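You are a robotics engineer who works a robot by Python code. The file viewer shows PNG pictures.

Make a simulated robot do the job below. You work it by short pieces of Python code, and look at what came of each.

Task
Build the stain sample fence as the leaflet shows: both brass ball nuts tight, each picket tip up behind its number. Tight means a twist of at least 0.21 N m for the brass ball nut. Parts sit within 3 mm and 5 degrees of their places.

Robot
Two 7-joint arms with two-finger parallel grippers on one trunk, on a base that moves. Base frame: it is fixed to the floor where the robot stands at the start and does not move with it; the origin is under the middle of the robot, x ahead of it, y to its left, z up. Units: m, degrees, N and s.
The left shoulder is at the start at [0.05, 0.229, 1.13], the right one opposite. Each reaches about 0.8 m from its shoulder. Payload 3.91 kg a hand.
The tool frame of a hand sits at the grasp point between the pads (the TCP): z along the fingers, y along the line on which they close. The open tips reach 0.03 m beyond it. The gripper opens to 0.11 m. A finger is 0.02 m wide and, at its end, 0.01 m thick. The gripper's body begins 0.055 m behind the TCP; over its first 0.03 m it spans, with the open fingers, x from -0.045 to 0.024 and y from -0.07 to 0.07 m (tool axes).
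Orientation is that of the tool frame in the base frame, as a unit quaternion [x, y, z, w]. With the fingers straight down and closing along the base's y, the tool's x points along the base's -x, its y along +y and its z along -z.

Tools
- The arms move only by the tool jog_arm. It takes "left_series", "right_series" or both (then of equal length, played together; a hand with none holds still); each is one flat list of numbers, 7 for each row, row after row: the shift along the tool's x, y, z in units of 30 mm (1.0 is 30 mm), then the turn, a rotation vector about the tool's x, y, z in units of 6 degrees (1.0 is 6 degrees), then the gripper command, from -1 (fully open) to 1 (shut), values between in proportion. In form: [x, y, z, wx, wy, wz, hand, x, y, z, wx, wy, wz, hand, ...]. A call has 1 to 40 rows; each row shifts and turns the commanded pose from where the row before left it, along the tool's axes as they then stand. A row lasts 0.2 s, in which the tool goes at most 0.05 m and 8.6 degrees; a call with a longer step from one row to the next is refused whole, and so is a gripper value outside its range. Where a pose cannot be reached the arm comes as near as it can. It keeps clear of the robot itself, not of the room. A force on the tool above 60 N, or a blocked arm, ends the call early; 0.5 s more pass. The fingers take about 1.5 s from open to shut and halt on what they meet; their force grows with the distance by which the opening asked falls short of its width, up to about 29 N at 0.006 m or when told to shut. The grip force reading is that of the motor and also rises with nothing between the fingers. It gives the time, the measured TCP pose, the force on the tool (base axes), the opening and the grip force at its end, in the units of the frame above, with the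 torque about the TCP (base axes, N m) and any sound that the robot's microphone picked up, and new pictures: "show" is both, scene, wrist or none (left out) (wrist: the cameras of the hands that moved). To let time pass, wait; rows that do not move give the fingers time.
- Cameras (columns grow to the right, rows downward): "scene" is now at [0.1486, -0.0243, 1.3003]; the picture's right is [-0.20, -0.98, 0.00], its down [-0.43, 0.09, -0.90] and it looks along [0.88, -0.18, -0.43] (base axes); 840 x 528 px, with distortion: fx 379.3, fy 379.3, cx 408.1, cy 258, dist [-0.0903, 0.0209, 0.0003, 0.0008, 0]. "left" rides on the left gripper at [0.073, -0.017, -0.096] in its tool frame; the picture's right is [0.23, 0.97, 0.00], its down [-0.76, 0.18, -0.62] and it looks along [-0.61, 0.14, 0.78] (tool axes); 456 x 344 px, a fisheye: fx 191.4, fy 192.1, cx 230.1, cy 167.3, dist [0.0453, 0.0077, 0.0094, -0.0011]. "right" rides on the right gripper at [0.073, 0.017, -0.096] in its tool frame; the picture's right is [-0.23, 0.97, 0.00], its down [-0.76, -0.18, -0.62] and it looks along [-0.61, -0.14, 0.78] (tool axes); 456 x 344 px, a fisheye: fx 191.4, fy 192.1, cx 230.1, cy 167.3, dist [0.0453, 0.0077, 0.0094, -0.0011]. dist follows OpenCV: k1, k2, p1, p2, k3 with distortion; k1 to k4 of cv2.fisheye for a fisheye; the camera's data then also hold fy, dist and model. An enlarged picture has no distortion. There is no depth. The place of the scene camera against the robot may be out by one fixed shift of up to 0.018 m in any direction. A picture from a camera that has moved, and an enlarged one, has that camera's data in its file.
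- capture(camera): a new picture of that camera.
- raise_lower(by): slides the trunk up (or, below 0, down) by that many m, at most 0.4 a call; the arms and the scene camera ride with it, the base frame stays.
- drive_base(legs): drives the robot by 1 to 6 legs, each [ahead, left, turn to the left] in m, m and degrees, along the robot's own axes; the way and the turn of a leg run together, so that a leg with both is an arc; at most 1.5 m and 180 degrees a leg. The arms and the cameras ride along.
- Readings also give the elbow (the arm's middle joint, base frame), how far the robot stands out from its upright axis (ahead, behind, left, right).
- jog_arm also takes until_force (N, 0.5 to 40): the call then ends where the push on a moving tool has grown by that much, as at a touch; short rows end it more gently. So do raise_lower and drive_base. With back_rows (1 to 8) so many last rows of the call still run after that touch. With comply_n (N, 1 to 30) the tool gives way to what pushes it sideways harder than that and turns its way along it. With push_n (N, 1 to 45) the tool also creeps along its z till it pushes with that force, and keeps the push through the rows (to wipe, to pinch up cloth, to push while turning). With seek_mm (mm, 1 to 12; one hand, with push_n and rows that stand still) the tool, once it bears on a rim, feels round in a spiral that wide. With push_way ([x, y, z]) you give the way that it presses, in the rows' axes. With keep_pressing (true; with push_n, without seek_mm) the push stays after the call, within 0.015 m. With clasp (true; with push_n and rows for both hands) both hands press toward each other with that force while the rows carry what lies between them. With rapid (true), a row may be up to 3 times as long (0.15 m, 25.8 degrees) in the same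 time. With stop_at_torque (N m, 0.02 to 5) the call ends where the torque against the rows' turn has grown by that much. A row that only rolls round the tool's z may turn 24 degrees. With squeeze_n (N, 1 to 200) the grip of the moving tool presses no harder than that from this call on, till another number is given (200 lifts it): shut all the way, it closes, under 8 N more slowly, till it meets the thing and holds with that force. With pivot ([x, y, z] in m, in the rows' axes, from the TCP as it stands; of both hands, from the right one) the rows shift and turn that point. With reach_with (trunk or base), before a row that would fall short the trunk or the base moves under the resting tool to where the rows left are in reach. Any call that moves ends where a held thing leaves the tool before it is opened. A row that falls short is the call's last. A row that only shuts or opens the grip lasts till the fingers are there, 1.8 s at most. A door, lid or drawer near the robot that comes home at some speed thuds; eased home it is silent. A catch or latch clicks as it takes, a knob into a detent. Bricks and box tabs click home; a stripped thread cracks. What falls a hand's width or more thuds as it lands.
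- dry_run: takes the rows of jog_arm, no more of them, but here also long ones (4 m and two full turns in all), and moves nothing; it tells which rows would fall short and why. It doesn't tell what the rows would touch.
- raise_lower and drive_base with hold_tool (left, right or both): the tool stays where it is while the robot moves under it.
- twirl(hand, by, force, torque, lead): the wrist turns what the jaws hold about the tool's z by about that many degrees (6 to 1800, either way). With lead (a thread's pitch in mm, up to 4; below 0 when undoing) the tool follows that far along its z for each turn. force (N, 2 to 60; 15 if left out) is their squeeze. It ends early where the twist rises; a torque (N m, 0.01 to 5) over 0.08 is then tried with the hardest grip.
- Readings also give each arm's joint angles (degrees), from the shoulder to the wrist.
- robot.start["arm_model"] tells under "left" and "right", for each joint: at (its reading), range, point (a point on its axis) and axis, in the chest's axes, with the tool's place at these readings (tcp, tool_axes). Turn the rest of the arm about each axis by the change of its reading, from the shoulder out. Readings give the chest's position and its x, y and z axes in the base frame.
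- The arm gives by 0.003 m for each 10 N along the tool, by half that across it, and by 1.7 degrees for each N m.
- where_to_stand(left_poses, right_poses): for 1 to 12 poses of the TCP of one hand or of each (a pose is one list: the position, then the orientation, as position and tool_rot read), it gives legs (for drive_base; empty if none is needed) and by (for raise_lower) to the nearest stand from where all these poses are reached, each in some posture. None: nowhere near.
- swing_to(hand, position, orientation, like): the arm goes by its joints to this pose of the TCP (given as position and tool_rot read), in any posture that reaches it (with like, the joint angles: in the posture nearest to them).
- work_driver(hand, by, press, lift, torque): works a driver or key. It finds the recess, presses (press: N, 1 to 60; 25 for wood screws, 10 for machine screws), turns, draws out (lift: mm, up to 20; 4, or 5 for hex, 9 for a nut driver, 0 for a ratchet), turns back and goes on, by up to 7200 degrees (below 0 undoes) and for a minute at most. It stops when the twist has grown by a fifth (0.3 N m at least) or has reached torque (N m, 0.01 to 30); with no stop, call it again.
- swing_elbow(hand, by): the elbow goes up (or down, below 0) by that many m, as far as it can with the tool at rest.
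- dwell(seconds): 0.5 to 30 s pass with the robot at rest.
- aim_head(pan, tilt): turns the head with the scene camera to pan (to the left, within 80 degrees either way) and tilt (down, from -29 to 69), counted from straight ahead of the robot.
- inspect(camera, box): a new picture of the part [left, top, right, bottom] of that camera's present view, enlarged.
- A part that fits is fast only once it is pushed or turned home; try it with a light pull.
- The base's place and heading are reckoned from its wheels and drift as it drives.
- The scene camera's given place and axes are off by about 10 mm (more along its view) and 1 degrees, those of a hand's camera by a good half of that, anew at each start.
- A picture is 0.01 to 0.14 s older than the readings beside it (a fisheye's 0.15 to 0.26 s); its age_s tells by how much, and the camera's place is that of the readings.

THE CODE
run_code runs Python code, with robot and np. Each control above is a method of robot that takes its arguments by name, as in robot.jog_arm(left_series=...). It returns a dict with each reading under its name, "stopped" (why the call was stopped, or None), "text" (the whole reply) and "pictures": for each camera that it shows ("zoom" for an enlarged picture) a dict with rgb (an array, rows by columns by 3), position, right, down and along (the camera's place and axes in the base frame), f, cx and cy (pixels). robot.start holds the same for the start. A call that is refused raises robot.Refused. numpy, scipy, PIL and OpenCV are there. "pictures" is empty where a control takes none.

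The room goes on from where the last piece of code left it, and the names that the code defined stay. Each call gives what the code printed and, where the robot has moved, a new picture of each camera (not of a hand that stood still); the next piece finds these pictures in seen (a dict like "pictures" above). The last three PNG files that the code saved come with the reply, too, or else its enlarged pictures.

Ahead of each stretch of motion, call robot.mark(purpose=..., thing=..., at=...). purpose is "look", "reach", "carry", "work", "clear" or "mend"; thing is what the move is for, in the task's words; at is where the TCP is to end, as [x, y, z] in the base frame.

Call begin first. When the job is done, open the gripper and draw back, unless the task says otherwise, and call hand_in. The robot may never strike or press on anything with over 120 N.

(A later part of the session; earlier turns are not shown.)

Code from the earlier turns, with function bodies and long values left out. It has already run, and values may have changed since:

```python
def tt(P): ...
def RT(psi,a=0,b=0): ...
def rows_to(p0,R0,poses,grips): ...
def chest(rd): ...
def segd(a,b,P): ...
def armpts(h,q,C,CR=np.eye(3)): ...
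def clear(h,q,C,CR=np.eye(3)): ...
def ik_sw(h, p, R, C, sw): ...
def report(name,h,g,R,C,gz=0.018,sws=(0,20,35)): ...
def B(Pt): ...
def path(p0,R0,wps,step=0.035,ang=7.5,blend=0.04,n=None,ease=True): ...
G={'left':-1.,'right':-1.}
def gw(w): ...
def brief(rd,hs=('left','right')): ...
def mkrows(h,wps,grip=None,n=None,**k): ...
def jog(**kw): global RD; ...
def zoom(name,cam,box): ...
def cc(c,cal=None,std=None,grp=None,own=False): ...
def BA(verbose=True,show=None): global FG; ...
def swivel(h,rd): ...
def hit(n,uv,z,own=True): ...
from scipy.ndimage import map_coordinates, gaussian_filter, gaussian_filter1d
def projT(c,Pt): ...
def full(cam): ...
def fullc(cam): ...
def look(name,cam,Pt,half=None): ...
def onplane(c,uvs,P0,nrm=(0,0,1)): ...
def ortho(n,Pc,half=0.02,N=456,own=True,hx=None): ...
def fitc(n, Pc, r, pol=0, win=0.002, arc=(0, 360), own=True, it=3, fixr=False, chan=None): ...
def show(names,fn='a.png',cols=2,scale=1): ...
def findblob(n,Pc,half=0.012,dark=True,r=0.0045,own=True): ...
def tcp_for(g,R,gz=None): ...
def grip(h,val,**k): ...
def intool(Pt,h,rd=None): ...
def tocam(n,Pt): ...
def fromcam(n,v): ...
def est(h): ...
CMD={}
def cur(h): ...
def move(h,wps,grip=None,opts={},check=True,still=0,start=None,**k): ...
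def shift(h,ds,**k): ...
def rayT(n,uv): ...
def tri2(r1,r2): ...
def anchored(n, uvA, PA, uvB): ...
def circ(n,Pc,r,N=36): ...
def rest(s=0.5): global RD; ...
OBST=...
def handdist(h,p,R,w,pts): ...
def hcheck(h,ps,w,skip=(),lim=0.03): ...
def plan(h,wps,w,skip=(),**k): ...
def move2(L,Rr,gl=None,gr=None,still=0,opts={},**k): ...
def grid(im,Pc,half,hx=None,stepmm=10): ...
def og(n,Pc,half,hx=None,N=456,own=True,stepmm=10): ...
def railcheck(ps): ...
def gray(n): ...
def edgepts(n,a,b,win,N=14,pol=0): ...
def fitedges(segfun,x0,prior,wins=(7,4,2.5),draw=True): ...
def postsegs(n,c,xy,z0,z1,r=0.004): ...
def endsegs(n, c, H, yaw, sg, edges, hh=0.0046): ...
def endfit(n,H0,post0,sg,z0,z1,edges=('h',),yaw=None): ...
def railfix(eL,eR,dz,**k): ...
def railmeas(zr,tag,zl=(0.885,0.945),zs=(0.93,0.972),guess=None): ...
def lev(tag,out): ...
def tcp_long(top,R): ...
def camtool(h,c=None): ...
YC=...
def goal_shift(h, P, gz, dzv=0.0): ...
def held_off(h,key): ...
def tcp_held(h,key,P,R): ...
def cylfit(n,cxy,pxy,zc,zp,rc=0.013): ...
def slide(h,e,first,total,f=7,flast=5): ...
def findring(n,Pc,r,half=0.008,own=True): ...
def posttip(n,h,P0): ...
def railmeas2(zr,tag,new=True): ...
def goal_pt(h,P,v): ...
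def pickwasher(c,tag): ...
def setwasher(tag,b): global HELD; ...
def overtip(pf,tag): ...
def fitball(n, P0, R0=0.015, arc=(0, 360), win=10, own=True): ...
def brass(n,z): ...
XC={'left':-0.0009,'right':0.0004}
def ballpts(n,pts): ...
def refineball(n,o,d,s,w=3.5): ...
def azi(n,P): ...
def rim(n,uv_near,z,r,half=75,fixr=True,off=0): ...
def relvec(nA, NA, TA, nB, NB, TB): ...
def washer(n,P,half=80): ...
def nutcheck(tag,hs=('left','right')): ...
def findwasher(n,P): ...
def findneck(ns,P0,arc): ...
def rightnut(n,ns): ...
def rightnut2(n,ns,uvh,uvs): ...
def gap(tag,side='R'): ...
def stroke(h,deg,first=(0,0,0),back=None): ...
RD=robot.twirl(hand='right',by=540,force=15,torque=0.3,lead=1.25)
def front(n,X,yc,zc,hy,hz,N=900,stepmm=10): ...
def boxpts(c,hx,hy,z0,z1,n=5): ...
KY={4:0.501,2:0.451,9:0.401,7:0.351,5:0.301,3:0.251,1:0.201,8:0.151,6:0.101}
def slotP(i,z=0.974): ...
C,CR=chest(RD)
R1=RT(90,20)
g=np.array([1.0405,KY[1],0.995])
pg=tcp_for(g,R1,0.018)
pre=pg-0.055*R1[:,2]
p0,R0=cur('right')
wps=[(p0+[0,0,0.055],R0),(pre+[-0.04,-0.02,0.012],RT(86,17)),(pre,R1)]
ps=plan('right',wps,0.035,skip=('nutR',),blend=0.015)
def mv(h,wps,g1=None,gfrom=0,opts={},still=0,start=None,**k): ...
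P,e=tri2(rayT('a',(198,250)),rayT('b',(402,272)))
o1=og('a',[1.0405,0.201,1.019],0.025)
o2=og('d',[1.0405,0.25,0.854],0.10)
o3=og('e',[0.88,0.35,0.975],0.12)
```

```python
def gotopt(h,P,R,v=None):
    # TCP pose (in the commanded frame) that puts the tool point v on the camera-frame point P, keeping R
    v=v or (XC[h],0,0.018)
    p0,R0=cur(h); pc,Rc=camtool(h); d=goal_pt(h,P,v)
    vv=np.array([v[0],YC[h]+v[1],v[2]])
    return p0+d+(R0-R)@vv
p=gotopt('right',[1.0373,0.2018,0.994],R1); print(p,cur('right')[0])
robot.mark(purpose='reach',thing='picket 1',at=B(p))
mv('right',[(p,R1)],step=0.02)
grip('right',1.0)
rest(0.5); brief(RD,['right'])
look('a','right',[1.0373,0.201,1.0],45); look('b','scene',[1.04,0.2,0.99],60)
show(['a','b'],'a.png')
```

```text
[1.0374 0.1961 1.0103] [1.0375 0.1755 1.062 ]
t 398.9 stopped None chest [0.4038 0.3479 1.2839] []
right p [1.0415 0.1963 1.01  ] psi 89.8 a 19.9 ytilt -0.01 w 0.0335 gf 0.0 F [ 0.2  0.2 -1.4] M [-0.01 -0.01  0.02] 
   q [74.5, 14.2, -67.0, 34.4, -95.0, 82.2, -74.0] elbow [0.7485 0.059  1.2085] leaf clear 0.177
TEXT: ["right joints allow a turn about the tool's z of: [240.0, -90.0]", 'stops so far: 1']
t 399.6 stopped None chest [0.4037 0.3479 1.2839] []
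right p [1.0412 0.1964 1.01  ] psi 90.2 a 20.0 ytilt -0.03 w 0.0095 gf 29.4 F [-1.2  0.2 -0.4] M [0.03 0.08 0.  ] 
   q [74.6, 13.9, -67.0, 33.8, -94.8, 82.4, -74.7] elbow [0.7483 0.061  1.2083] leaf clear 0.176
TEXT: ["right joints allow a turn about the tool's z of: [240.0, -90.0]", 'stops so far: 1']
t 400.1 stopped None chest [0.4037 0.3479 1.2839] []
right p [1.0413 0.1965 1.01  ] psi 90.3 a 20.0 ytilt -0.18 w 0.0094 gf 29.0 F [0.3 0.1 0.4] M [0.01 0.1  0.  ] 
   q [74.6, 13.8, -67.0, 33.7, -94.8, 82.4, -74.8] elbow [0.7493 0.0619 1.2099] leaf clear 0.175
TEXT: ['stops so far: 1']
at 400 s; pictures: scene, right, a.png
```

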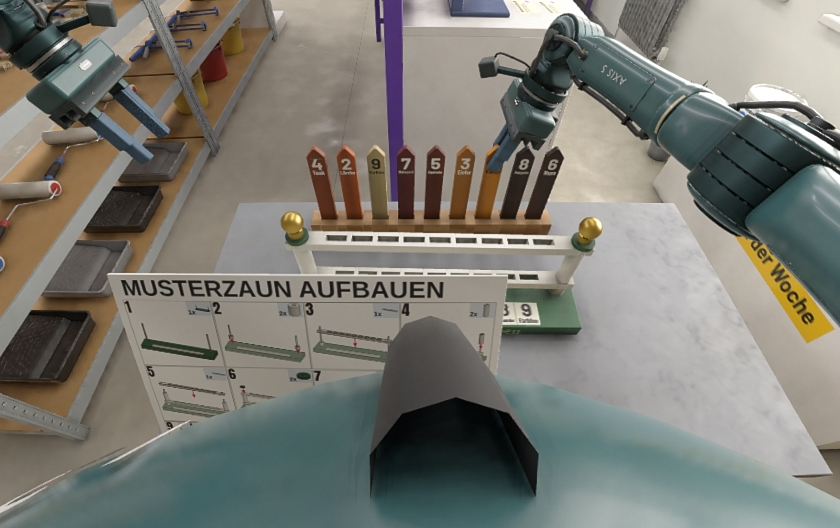

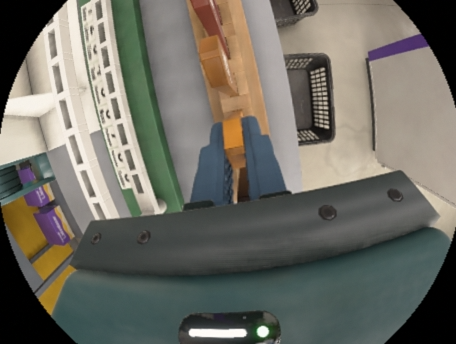

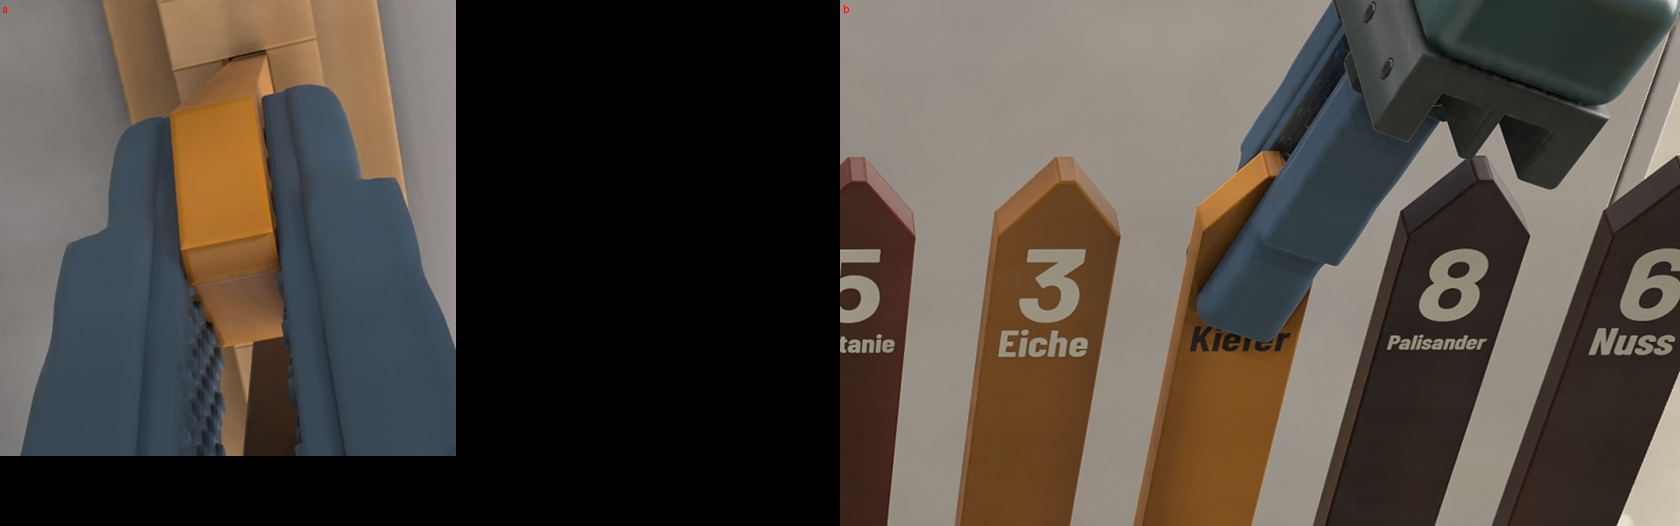

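```python
del OBST['k1']
p0,R0=cur('right'); print(p0)
RF=RT(88.6,20)
hov=slotP(1,0)+[0,-0.018*np.sin(np.radians(20)),1.172]
wps=[(p0+[-0.003,0,0.012],R0),(p0+[-0.003,0,0.065],R0),(np.array([0.975,0.235,1.12]),R1),(np.array([0.935,0.41,1.185]),RF),(hov+[0,0,0.008],RF),(hov,RF)]
ps=plan('right',wps,0.01,blend=0.02)
for p_,R_ in ps: print((p_+[0,0.006,-0.183]).round(3),end=' ')
robot.mark(purpose='carry',thing='picket 1',at=B(hov-[0,0,0.145]))
mv('right',wps,still=3,blend=0.02)
look('a','right',slotP(1),25); look('b','scene',slotP(1,0.99),35); look('c','scene',slotP(1,1.05),140)
show(['a','b','c'],'a.png')
```

```text
[1.0383 0.1963 1.0103]
14 rows {'k3': (21, 'fing', 0), 'k8': (27, 'fing', 0)}
[1.035 0.202 0.844] [1.035 0.202 0.872] [1.026 0.208 0.899] [1.002 0.223 0.917] [0.98  0.24  0.934] [0.969 0.267 0.947] [0.962 0.297 0.958] [0.955 0.328 0.969] [0.948 0.358 0.98 ] [0.941 0.389 0.992] [0.93  0.417 1.   ] [0.905 0.437 0.999] [0.886 0.451 0.997] [0.884 0.453 0.989] t 403.6 stopped None chest [0.4038 0.348  1.2839] []
right p [0.8862 0.4467 1.1725] psi 88.7 a 20.2 ytilt 0.08 w 0.0094 gf 29.3 F [-0.7  0.2  0.2] M [-0.01 -0.03  0.04] 
   q [84.5, 2.5, -69.0, 74.6, -94.7, 89.2, -18.6] elbow [0.7611 0.1261 1.2579] leaf clear 0.169
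TEXT: ["right joints allow a turn about the tool's z of: [190.0, -150.0]", 'stops so far: 1']
at 404 s; pictures: scene, right, a.png
```

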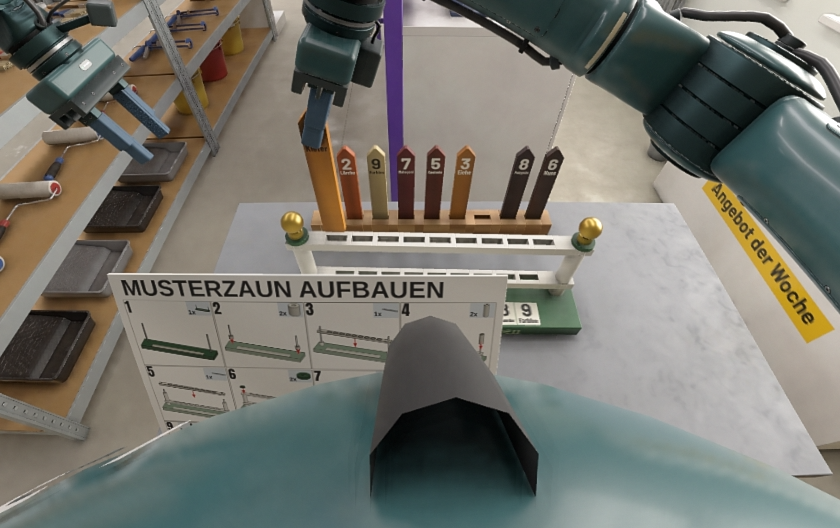

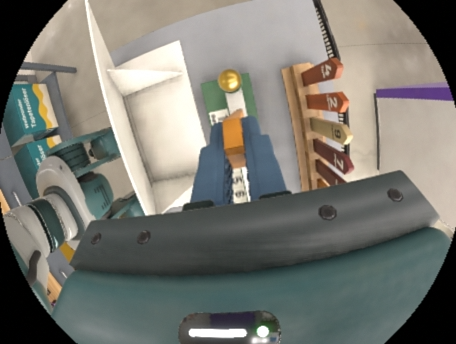

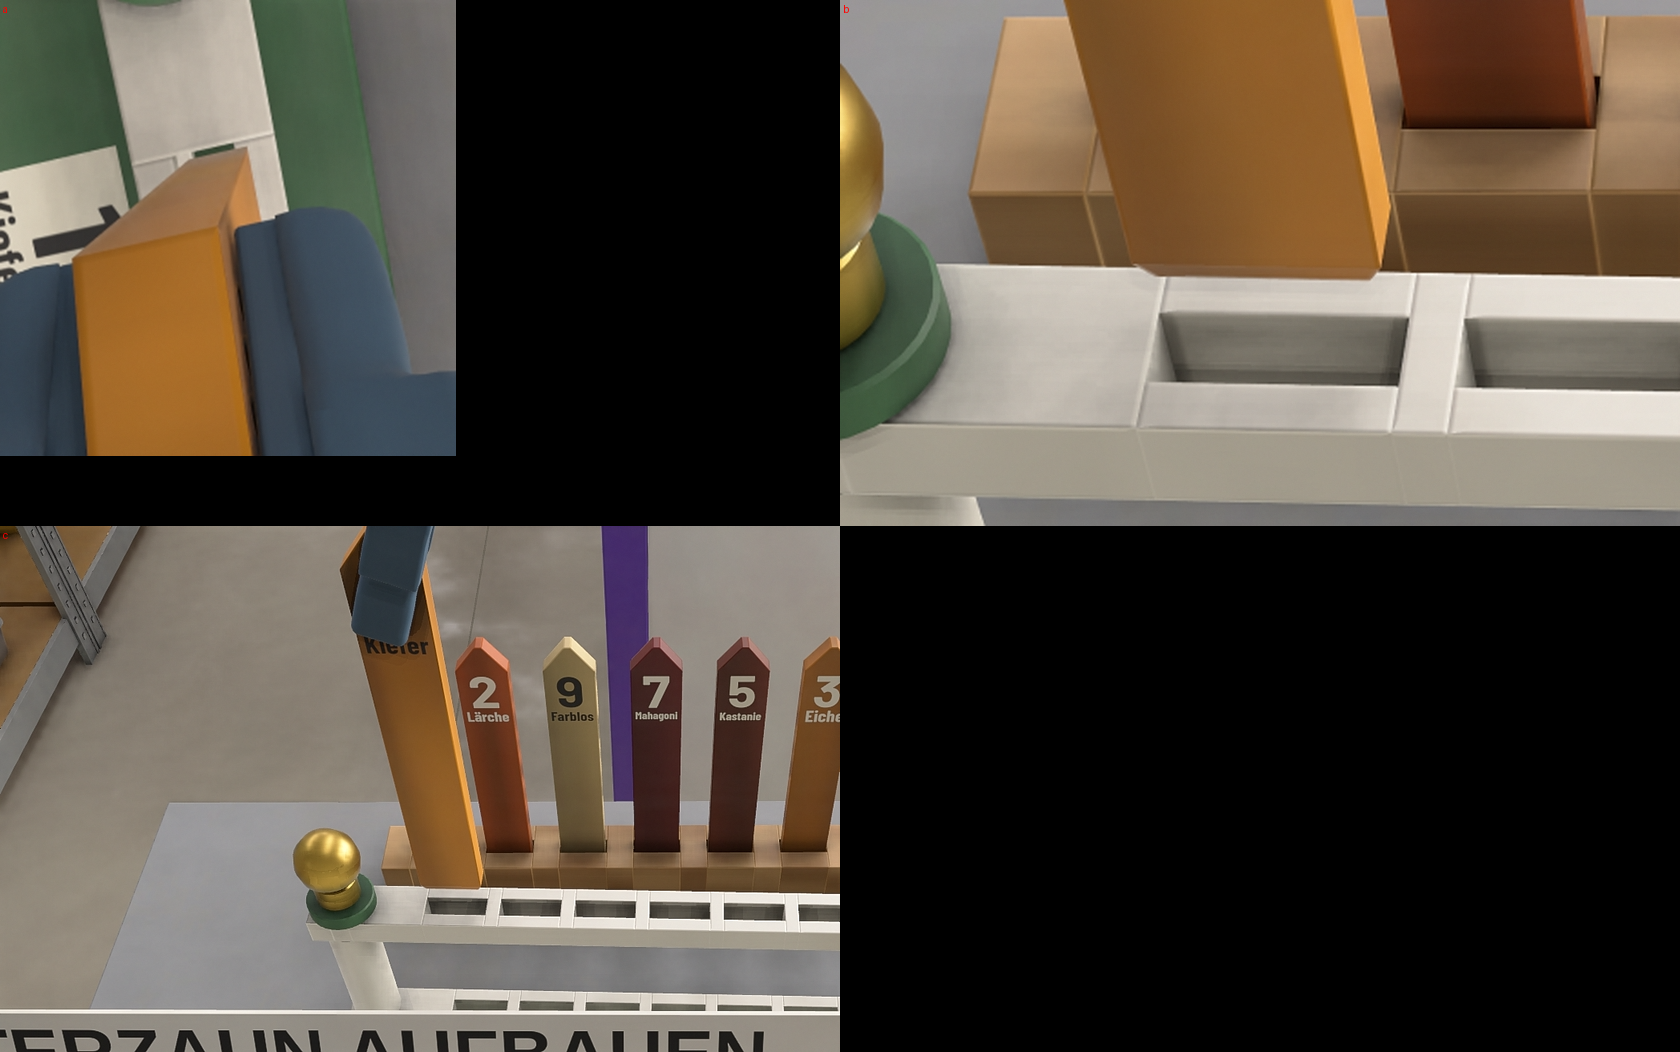

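```python
ZS=0.974
ex=np.array([np.sin(np.radians(88.6)),-np.cos(np.radians(88.6)),0]); ey=np.array([np.cos(np.radians(88.6)),np.sin(np.radians(88.6)),0]); ez=np.array([0,0,1.])
print(ex,ey)
for uv in[(320,311),(569,318),(308,380),(558,385)]: print('slot',hit('b',uv,ZS))
for uv in[(174,156),(233,143),(133,166),(272,134)]: print('slot h',hit('a',uv,ZS))
def hitX(n,uv,X):
    o,d=rayT(n,uv); return o+d*(X-o[0])/d[0]
for X in(0.879,0.881):
    print(X,[hitX('b',uv,X) for uv in[(294,264),(541,268),(315,276),(534,279)]])
for z in(0.99,0.994): print(z,[hit('a',uv,z) for uv in[(189,162),(247,148)]])
print(tt(cc('b',own=True)['position']),tt(cc('a',own=True)['position']))
f1=front('c',0.881,0.44,1.03,0.08,0.13,N=500)
show([f1,og('a',slotP(1),0.025)],'a.png')
```

```text
[ 0.9997 -0.0244  0.    ] [0.0244 0.9997 0.    ]
slot [0.8894 0.4682 0.974 ]
slot [0.8882 0.4374 0.974 ]
slot [0.8783 0.4683 0.974 ]
slot [0.8775 0.4377 0.974 ]
slot h [0.8774 0.4694 0.974 ]
slot h [0.8881 0.4691 0.974 ]
slot h [0.8698 0.4695 0.974 ]
slot h [0.8952 0.469  0.974 ]
0.879 [array([0.879 , 0.4666, 0.9945]), array([0.879 , 0.4374, 0.9937]), array([0.879 , 0.4645, 0.9924]), array([0.879 , 0.4385, 0.9918])]
0.881 [array([0.881 , 0.4672, 0.9922]), array([0.881 , 0.4379, 0.9915]), array([0.881 , 0.4651, 0.9901]), array([0.881 , 0.439 , 0.9895])]
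0.99 [array([0.8806, 0.4682, 0.99  ]), array([0.8907, 0.468 , 0.99  ])]
0.994 [array([0.8808, 0.4682, 0.994 ]), array([0.8908, 0.4681, 0.994 ])]
[0.5249 0.3528 1.3939] [0.8961 0.4746 1.2785]
at 404 s; pictures: a.png
```

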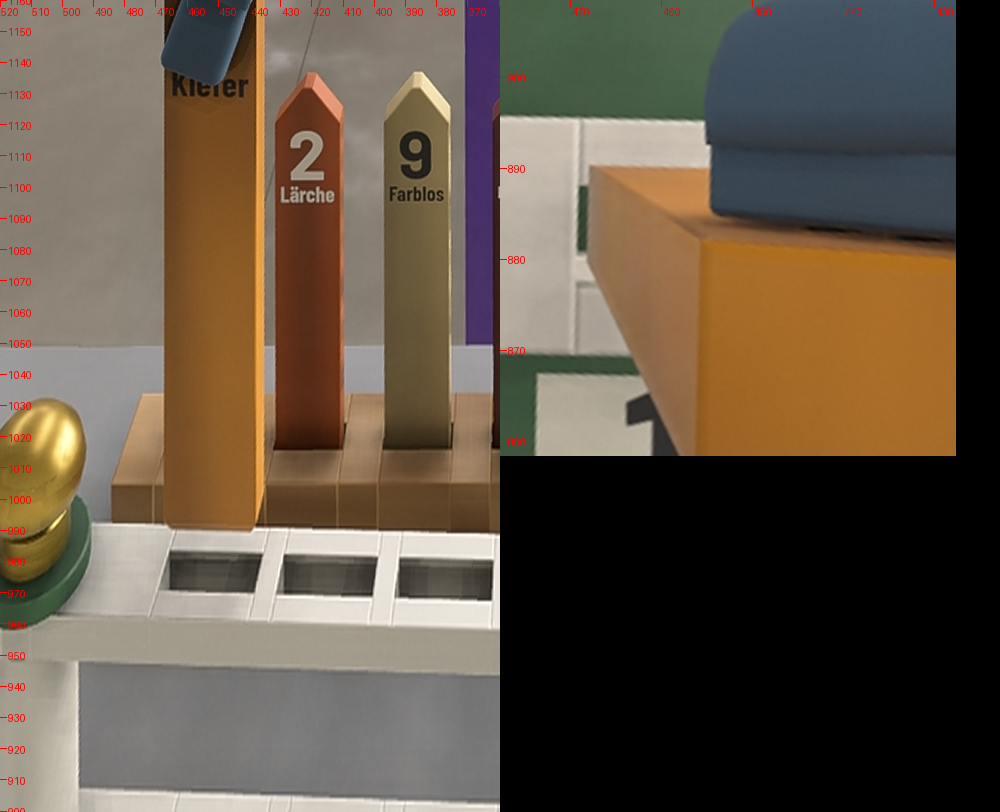

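```python
for z in(0.872,0.884): print(z,hit('a',(193,152),z))
for z in(1.164,1.167): print(z,[hit('a',uv,z) for uv in[(75,258),(220,228)]])
look('d','scene',slotP(1.5,0.884),35)
o1=og('d',slotP(1.5,0.884),0.04,hx=0.02,N=800); o2=og('b',slotP(1.5,0.974),0.04,hx=0.02,N=800)
show([o2,o1],'a.png',cols=1)
print(camtool('right'),cur('right'),CMD['right'])
```

```text
0.872 [0.8757 0.4675 0.872 ]
0.884 [0.8763 0.4677 0.884 ]
1.164 [array([0.8808, 0.4677, 1.164 ]), array([0.891 , 0.4674, 1.164 ])]
1.167 [array([0.8812, 0.4679, 1.167 ]), array([0.8912, 0.4676, 1.167 ])]
(array([0.885 , 0.4461, 1.1723]), array([[ 0.0196,  0.9997,  0.0089],
       [ 0.9379, -0.0216,  0.346 ],
       [ 0.3462,  0.0016, -0.9382]])) (array([0.8842, 0.4465, 1.1722]), array([[ 0.0219,  0.9997,  0.0086],
       [ 0.939 , -0.0235,  0.3432],
       [ 0.3433,  0.0006, -0.9392]])) (array([0.8835, 0.4466, 1.172 ]), array([[ 0.023 ,  0.9997,  0.0084],
       [ 0.9394, -0.0244,  0.3419],
       [ 0.342 , -0.    , -0.9397]]))
at 404 s; pictures: a.png
```

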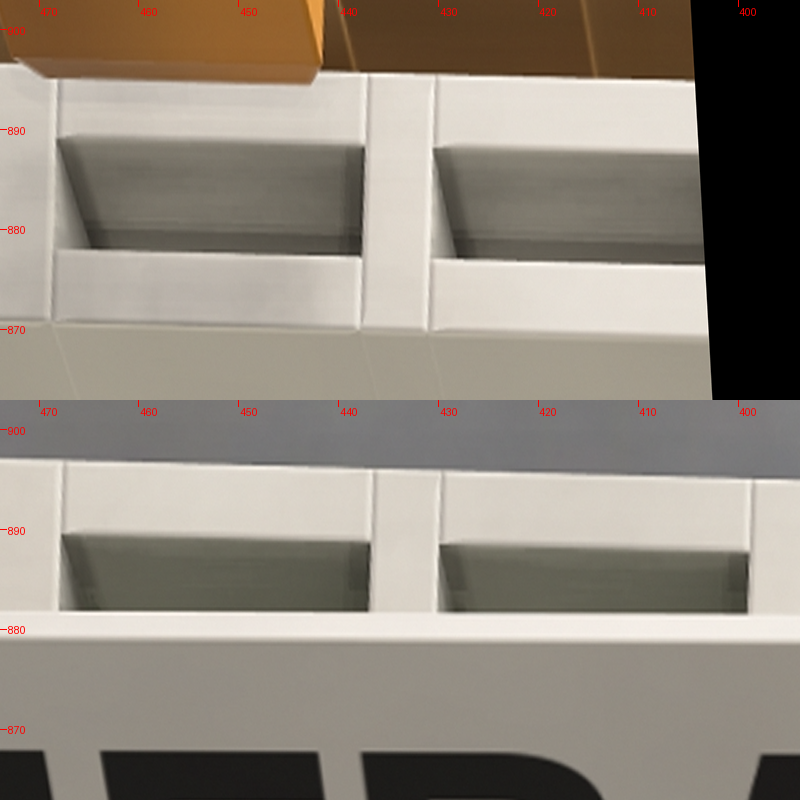

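```python
z0=cur('right')[0][2]
rd=slide('right',[-0.003,0.0003],0.030,0.143,f=6,flast=5)
print('down',z0-cur('right')[0][2])
rest(0.5); brief(RD,['right'])
look('b','scene',slotP(1,0.96),70); look('a','right',slotP(1,0.96),60)
show(['a','b'],'a.png')
```

```text
t 405.5 stopped None chest [0.4043 0.3471 1.2814] []
right p [0.8805 0.4462 1.1427] psi 88.7 a 20.2 ytilt 0.14 w 0.0094 gf 29.0 F [ 0.3  1.1 -0.2] M [ 0.17 -0.01  0.01] 
   q [81.2, 3.5, -69.9, 76.9, -97.3, 87.4, -18.2] elbow [0.7589 0.118  1.2421] leaf clear 0.149
TEXT: ["right joints allow a turn about the tool's z of: [190.0, -150.0]", 'stops so far: 1']
t 410.1 stopped None chest [0.4043 0.3472 1.2814] []
right p [0.8812 0.4485 1.0357] psi 88.7 a 20.3 ytilt 0.15 w 0.0094 gf 28.5 F [0.2 2.6 0.1] M [ 0.18 -0.04 -0.02] 
   q [71.7, 4.5, -76.5, 75.8, -103.7, 77.6, -21.3] elbow [0.7503 0.1124 1.1894] leaf clear 0.088
TEXT: ["right joints allow a turn about the tool's z of: [200.0, -150.0]", 'stops so far: 1']
t 411.6 stopped stopped in row 4 (right hand): the force on the tool changed by as much as was asked; the commanded pose now lies on the row's line, as far along as the tool got chest [0.4041 0.3472 1.2813] []
right p [0.883  0.4486 1.031 ] psi 88.7 a 20.2 ytilt 0.14 w 0.0094 gf 29.5 F [-0.4  1.9  1.4] M [0.12 0.08 0.02] 
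   q [71.3, 4.4, -76.8, 75.3, -103.8, 77.1, -21.7] elbow [0.7496 0.114  1.1819] leaf clear 0.085
TEXT: ["right joints allow a turn about the tool's z of: [200.0, -150.0]", 'stops so far: 1', "stopped in row 4 (right hand): the force on the tool changed by as much as was asked; the commanded pose now lies on the row's line, as far along as the tool got"]
down 0.14069871159237035
t 412.1 stopped None chest [0.4041 0.3472 1.2814] []
right p [0.883  0.4486 1.031 ] psi 88.7 a 20.2 ytilt 0.14 w 0.0094 gf 29.1 F [-0.1  3.   1.7] M [ 0.13  0.06 -0.02] 
   q [71.3, 4.4, -76.8, 75.3, -103.8, 77.1, -21.7] elbow [0.7496 0.114  1.1819] leaf clear 0.085
TEXT: ['stops so far: 1']
at 412 s; pictures: scene, right, a.png
```

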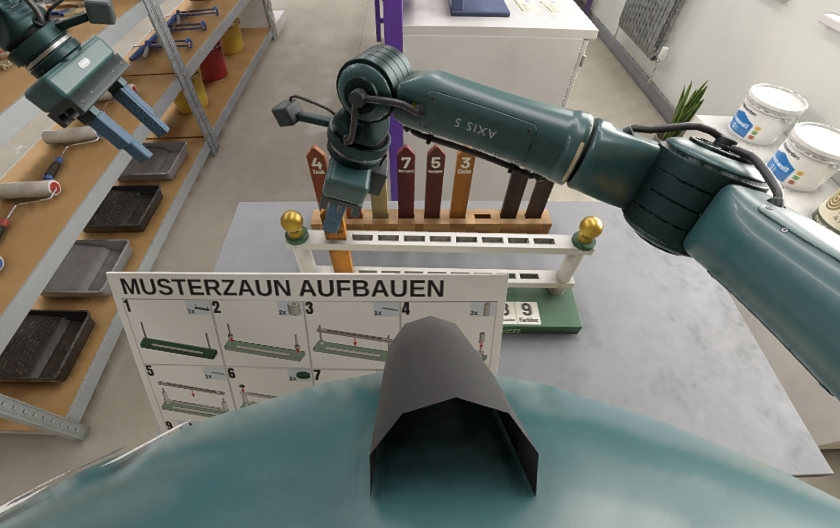

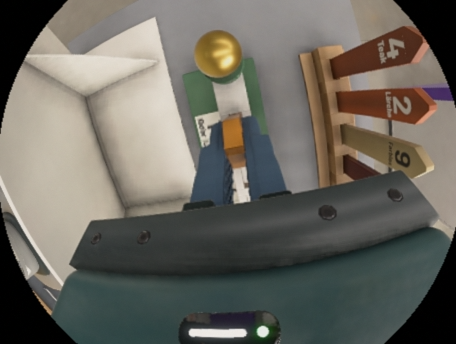

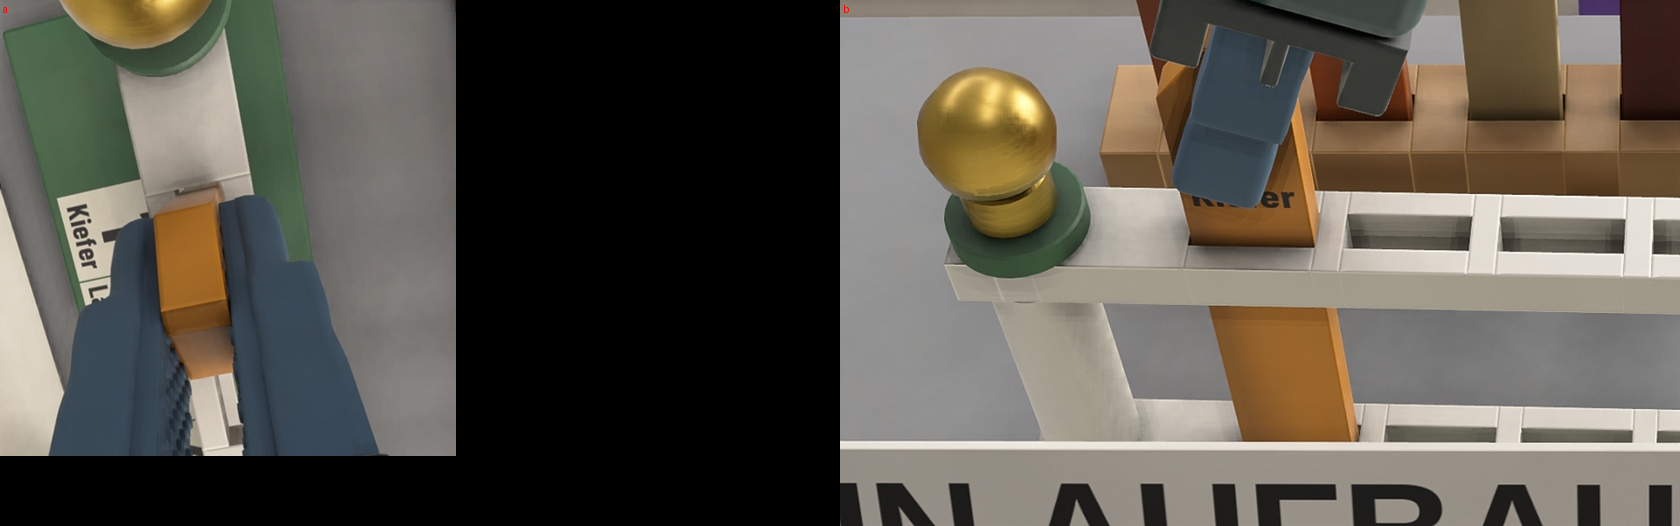

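```python
def placed(i):
    OBST['s%d'%i]=boxpts(slotP(i),0.005,0.015,0.975,1.04)
def pregrasp(h,k,a=20,X=1.0375,back=0.055,dy=0):
    R=RT(90 if h=='right' else -90,a); g=np.array([X,KY[k]+0.0008+dy,0.994]); pg=tcp_for(g,R,0.018); return pg-back*R[:,2],R,pg
placed(1)
robot.mark(purpose='clear',thing='picket 1',at=B([0.883,0.43,1.09]))
grip('right',gw(0.034))
pr,Rr,_=pregrasp('right',3); pl,Rl,pgl=pregrasp('left',2)
p0,R0=cur('right'); q0,S0=cur('left')
robot.mark(purpose='reach',thing='picket 2',at=B(pgl))
move2([(pl+[-0.02,0.10,0.03],Rl),(pl,Rl)],[(p0-0.065*R0[:,2],R0),(pr+[-0.03,0.03,0.02],Rr),(pr,Rr)],gl=gw(0.034),still=3,blend=0.02)
look('a','left',[1.0375,KY[2],1.0],45); look('b','scene',[1.04,KY[2],1.0],60); look('c','scene',slotP(1,0.98),70)
show(['a','b',og('a',[1.0375,KY[2],1.0195],0.025),'c'],'a.png')
```

```text
t 412.9 stopped None chest [0.4043 0.3469 1.2814] []
right p [0.8831 0.4461 1.0306] psi 88.7 a 20.2 ytilt 0.14 w 0.0341 gf 0.1 F [-0.4 -0.1 -0.2] M [ 0.01  0.01 -0.03] 
   q [71.2, 4.6, -76.8, 75.5, -103.8, 77.2, -21.7] elbow [0.7489 0.1126 1.1843] leaf clear 0.085
TEXT: ["right joints allow a turn about the tool's z of: [200.0, -150.0]", 'stops so far: 1']
left 11 {'k4': (20, 'fing', 8), 'k2': (22, 'fing', 10)}
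right 11 {'k3': (20, 'fing', 9), 's1': (11, 'fing', 0)}
hands apart 0.24993494092554763
t 416.6 stopped None chest [0.4043 0.3469 1.2814] []
left p [1.0364 0.4752 1.0644] psi -89.9 a 20.0 ytilt -0.05 w 0.0334 gf 0.4 F [-0.2 -1.   0.1] M [-0.01  0.05  0.  ] 
   q [78.2, 15.1, -65.7, 40.8, -95.0, 87.0, -67.2] elbow [0.7546 0.6354 1.2285] leaf clear 0.097
right p [1.037  0.2266 1.0613] psi 89.7 a 19.8 ytilt 0.00 w 0.0341 gf 0.0 F [-0.2 -0.1 -0.2] M [-0.01  0.01 -0.03] 
   q [79.2, 14.0, -69.5, 40.0, -92.2, 85.2, -66.6] elbow [0.755  0.0581 1.2297] leaf clear 0.189
TEXT: ["left joints allow a turn about the tool's z of: [100.0, -240.0]", "right joints allow a turn about the tool's z of: [240.0, -100.0]", 'stops so far: 1']
at 417 s; pictures: scene, right, left, a.png
```

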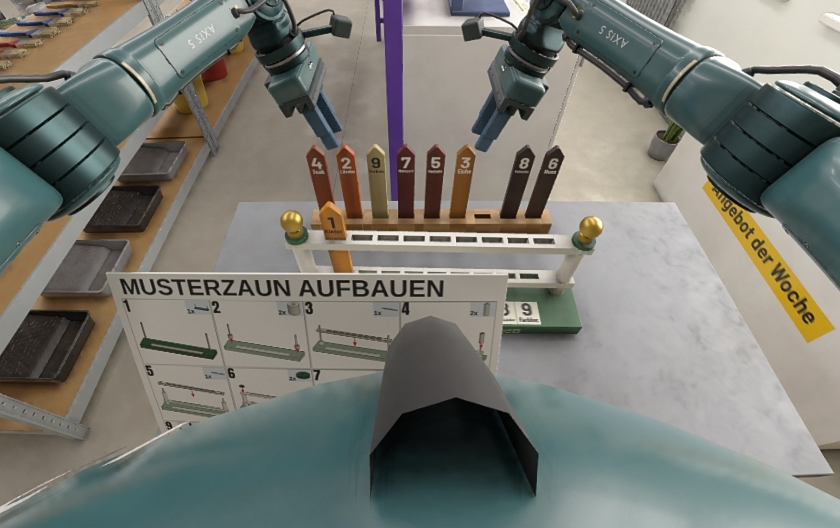

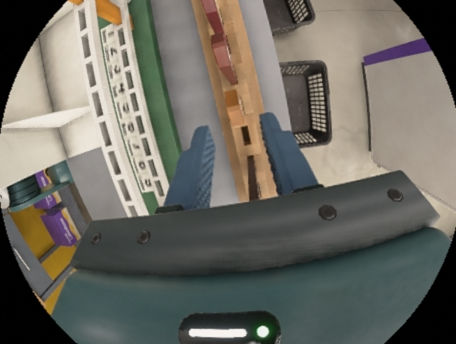

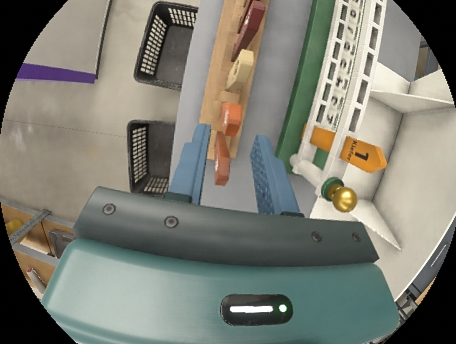

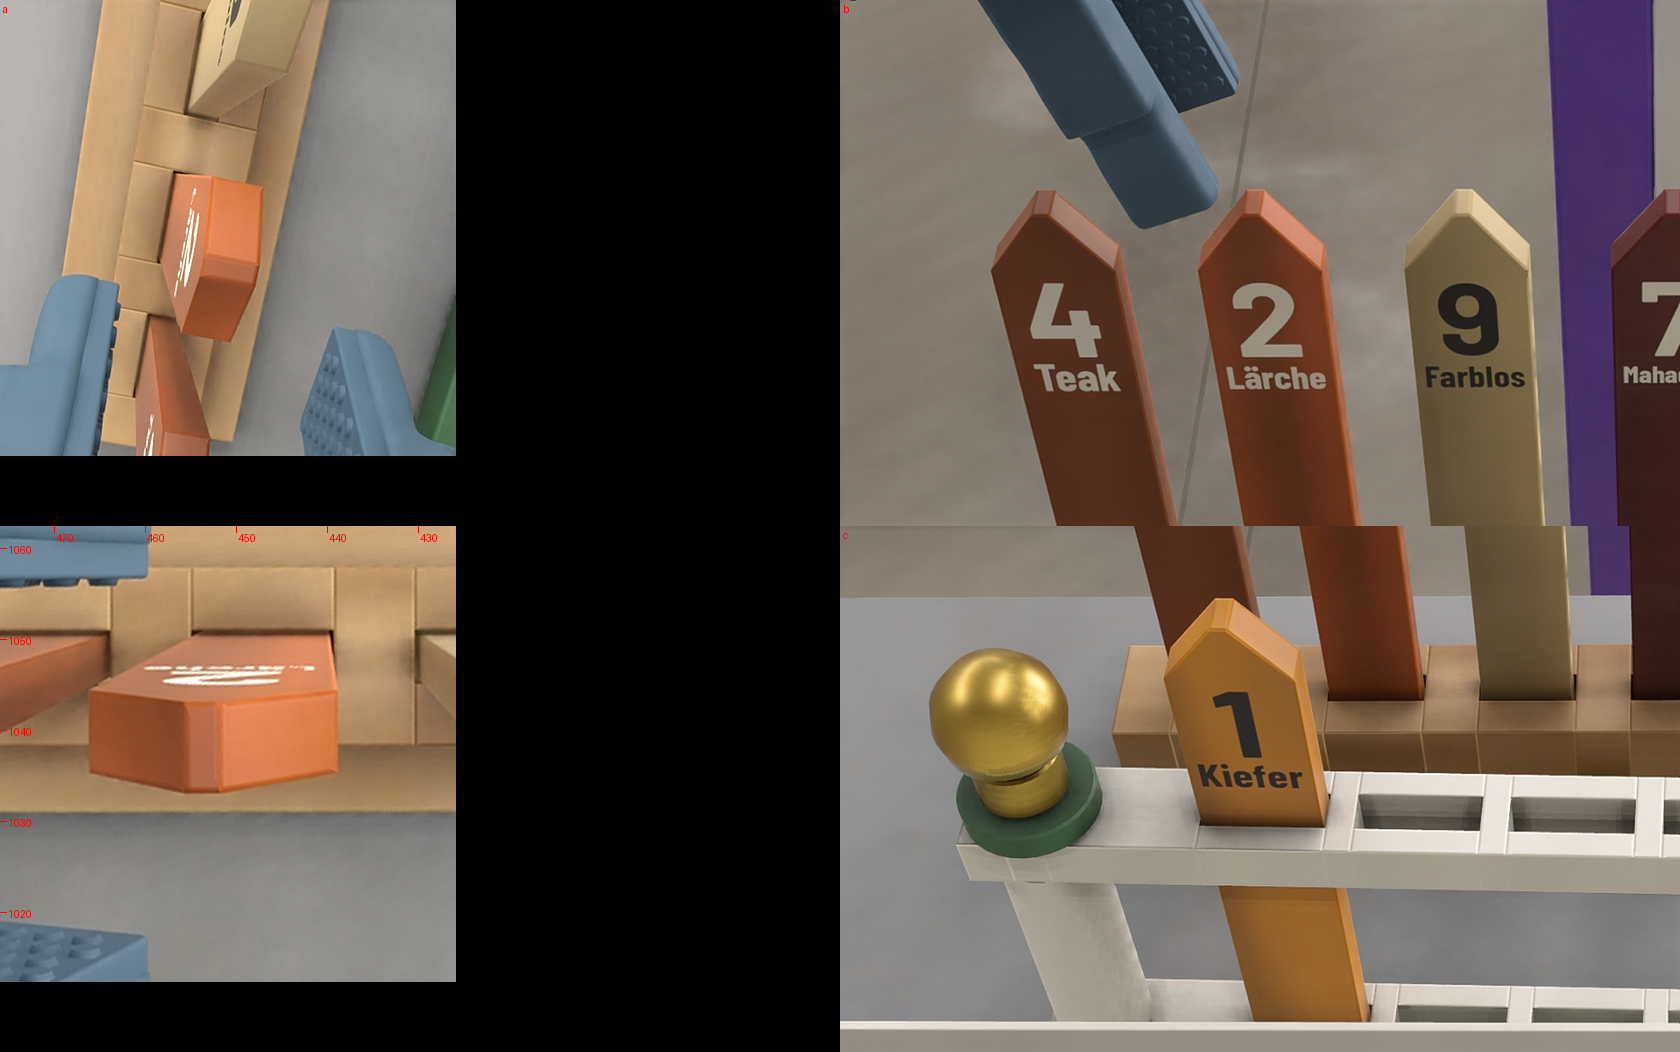

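```python
look('k','left',slotP(1,0.87),40)
def take(h,k,P,a=20):
    R=RT(90 if h=='right' else -90,a)
    p=gotopt(h,[P[0],P[1],0.994],R)
    robot.mark(purpose='reach',thing='picket %d'%k,at=B(p))
    mv(h,[(p,R)],step=0.02)
    rd=grip(h,1.0)
    assert 0.008<rd[h+'_width']<0.011
    del OBST['k%d'%k]
    return p,R
def carry(h,k,p,R,a=20,zh=1.169,do=True,dxy=(0,0)):
    sg=1 if h=='right' else -1
    RF=RT(88.6 if h=='right' else -91.4,a)
    p0,R0=cur(h)
    dz=0.018*(np.cos(np.radians(a))-np.cos(np.radians(20)))
    hov=slotP(k,0)+[dxy[0],dxy[1]-sg*0.018*np.sin(np.radians(a)),zh+dz]
    dy=hov[1]-p0[1]
    wps=[(p0+[0,0,0.065],R0),(np.array([0.975,p0[1]+0.15*dy,1.125]),R0),(np.array([0.935,p0[1]+0.85*dy,1.185]),RF),(hov+[0,0,0.010],RF),(hov,RF)]
    ps=plan(h,wps,0.01,blend=0.02)
    if not do: return ps
    robot.mark(purpose='carry',thing='picket %d'%k,at=B(hov-[0,0,0.14]))
    mv(h,wps,still=3,blend=0.02)
    look('a',h,slotP(k),25); look('b','scene',slotP(k,0.985),35); look('c','scene',slotP(k,1.05),140)
p,R=take('left',2,(1.0382,0.4537))
print(p)
carry('left',2,p,R)
show(['a','b','k','c'],'a.png')
```

```text
t 418.0 stopped None chest [0.4042 0.347  1.2814] []
left p [1.037  0.4582 1.0099] psi -89.9 a 20.0 ytilt -0.05 w 0.0334 gf 0.0 F [-0.3 -0.8  0. ] M [-0.01 -0.05 -0.02] 
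   q [74.3, 11.5, -67.1, 36.2, -96.1, 81.4, -69.5] elbow [0.7516 0.6161 1.2042] leaf clear 0.075
TEXT: ["left joints allow a turn about the tool's z of: [100.0, -240.0]", 'stops so far: 1']
t 418.7 stopped None chest [0.4042 0.347  1.2814] []
left p [1.037  0.4581 1.0099] psi -89.9 a 20.0 ytilt -0.05 w 0.0091 gf 29.1 F [ 0.   0.2 -0.8] M [-0.01 -0.01 -0.01] 
   q [74.3, 11.5, -67.1, 36.2, -96.1, 81.4, -69.5] elbow [0.7516 0.6161 1.2042] leaf clear 0.075
TEXT: ["left joints allow a turn about the tool's z of: [100.0, -240.0]", 'stops so far: 1']
[1.0363 0.4581 1.0098]
10 rows {'k4': (26, 'fing', 0), 'k9': (23, 'fing', 0)}
t 421.4 stopped None chest [0.405  0.3465 1.2823] []
left p [0.8828 0.42   1.1691] psi -91.4 a 19.8 ytilt -0.19 w 0.0091 gf 29.1 F [-0.2 -0.7 -0.9] M [-0.01 -0.    0.01] 
   q [77.8, 29.9, -60.7, 94.3, -89.4, 96.3, -29.1] elbow [0.7282 0.717  1.2318] leaf clear 0.111
TEXT: ["left joints allow a turn about the tool's z of: [140.0, -200.0]", 'stops so far: 1']
at 421 s; pictures: scene, left, a.png
```

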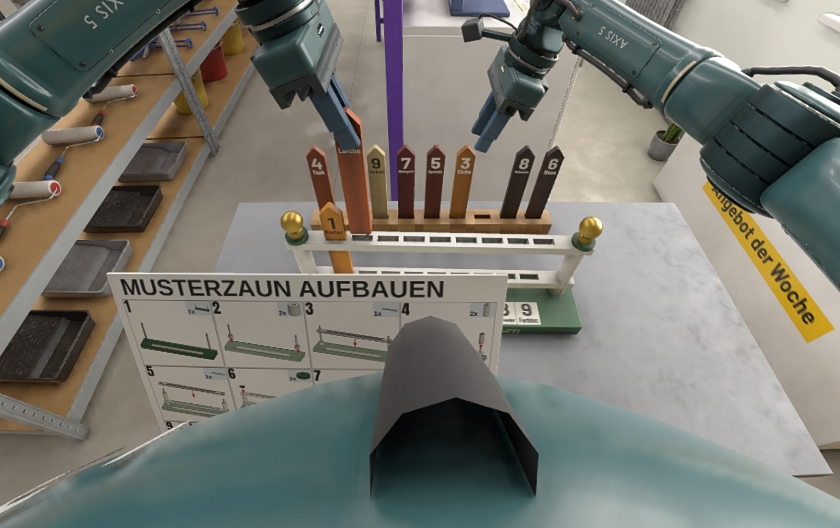

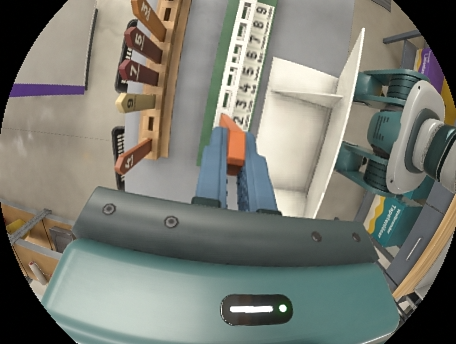

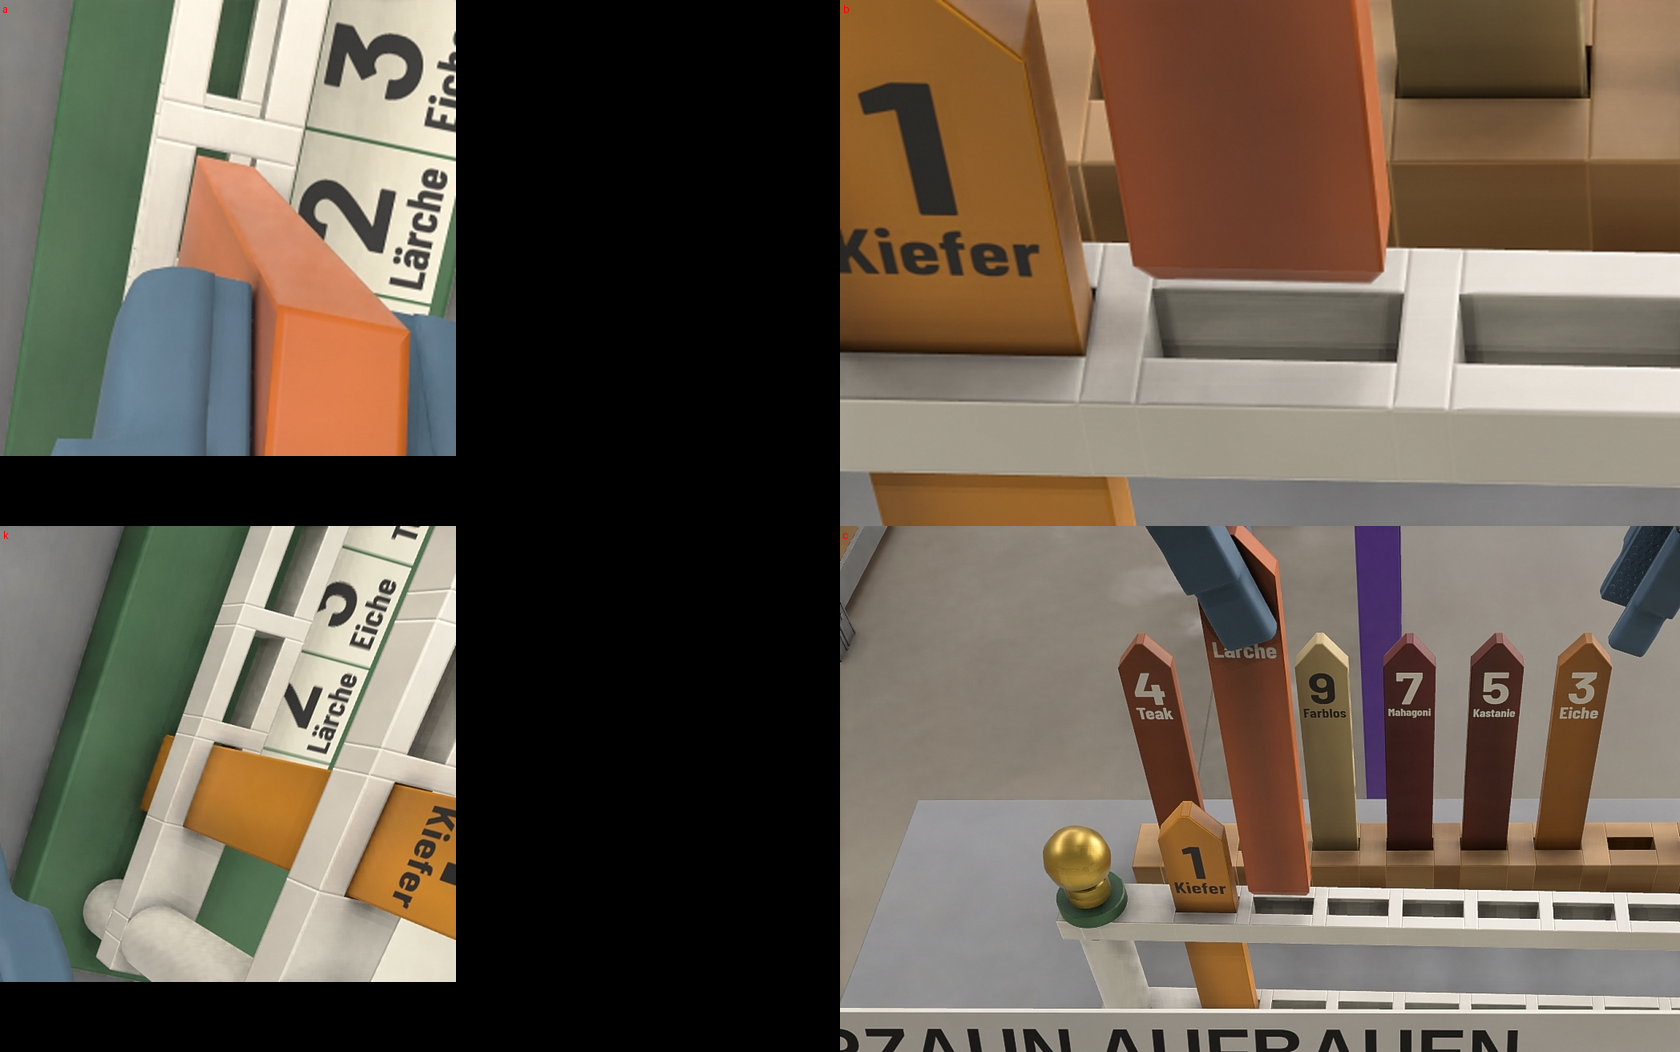

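```python
def align(h,pkh,slh,pks,sls,toph=None):
    zc=0.988
    for it in range(3):
        ph=np.mean([hit('a',uv,zc) for uv in pkh],0); sh=np.mean([hit('a',uv,ZS) for uv in slh],0)
        dX=(ph-sh)@ex; dYh=(ph-sh)@ey+(0.0005 if h=='right' else -0.0005)
        ss=np.mean([hit('b',uv,ZS) for uv in sls],0)
        pp=[hitX('b',uv,ss[0]+dX-0.005+s*0.00037) for uv,s in zip(pks,(1,-1))]; ps_=np.mean(pp,0); zc=ps_[2]
    dY=(ps_-ss)@ey
    w=np.diff([hit('a',uv,zc) for uv in pkh],axis=0)[0]
    print('dX %.1f dY scene %.1f hand %.1f  foot z %.4f width %.1f thick %.1f'%(dX*1e3,dY*1e3,dYh*1e3,zc-0.003,(pp[0]-pp[1])[1]*1e3,np.linalg.norm(w)*1e3),'slot',ss,sh)
    if toph:
        t=np.mean([hit('a',uv,zc+0.174) for uv in toph],0); print('top-foot',((t-ph)*1e3).round(1))
    return -(dX*ex+0.5*(dY+dYh)*ey)[:2],zc-0.003
e,zf=align('left',[(198,156),(256,167)],[(196,147),(255,158)],[(292,265),(545,271)],[(313,288),(563,294),(305,357),(557,362)],[(276,305),(409,329)]); print(e)
def leanY(n,k,X):
    out=[]
    c=cc(n,own=True); y0=slotP(k)[1]
    for z in(1.0,1.06,1.12):
        ys=np.linspace(y0+0.022,y0-0.022,177); I=0
        for dz in np.linspace(-0.003,0.003,7):
            uv=projT(c,np.c_[np.full(len(ys),X),ys,np.full(len(ys),z+dz)]); I=I+np.stack([map_coordinates(c['rgb'][...,j].astype(float),[uv[:,1],uv[:,0]],order=1) for j in range(3)],-1)/7
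        out.append(I)
    return out
f1=front('c',0.8776,slotP(2)[1],1.06,0.03,0.09,N=300)
show([f1,og('a',slotP(2),0.025)],'a.png')
```

```text
dX 0.3 dY scene 0.0 hand 0.1  foot z 0.9869 width 30.0 thick 10.2 slot [0.8823 0.4151 0.974 ] [0.8854 0.4009 0.974 ]
top-foot [ -0.6  -0.6 174. ]
[-0.0003 -0.0001]
at 421 s; pictures: a.png
```

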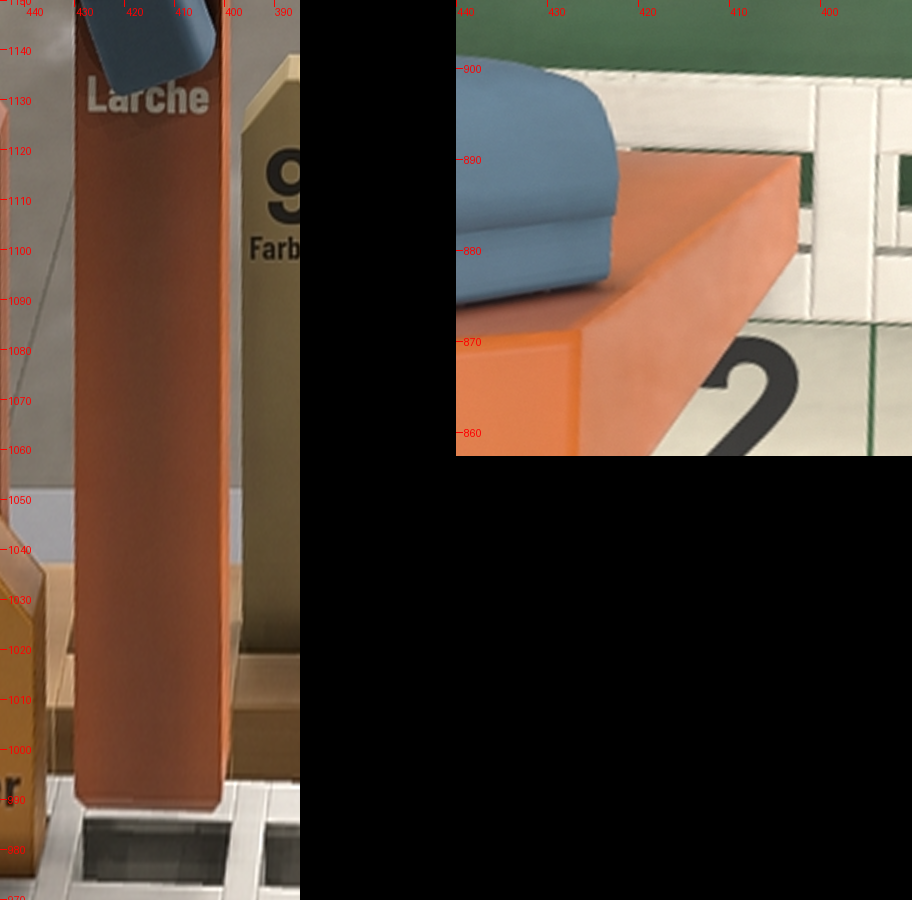

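```python
C,CR=chest(RD); sw=swivel('left',RD); print(sw)
report('home','left',slotP(2,1.013),RT(-91.4,20),C,sws=(-30,-22,-10,0))
report('home4','left',slotP(4,1.013),RT(-91.4,20),C,sws=(-30,-22,-10,0))
```

```text
-23.845313090982106
home left L=0.445  | -30: m26 c28 j7=-36 | -22: m31 c49 j7=-35 | -10: m40 c82 j7=-34 | 0: m48 c94 j7=-34
home4 left L=0.464  | -30: m28 c19 j7=-30 | -22: m33 c41 j7=-28 | -10: m42 c79 j7=-27 | 0: m45 c92 j7=-27
at 421 s; pictures: none, as the robot has not moved
```

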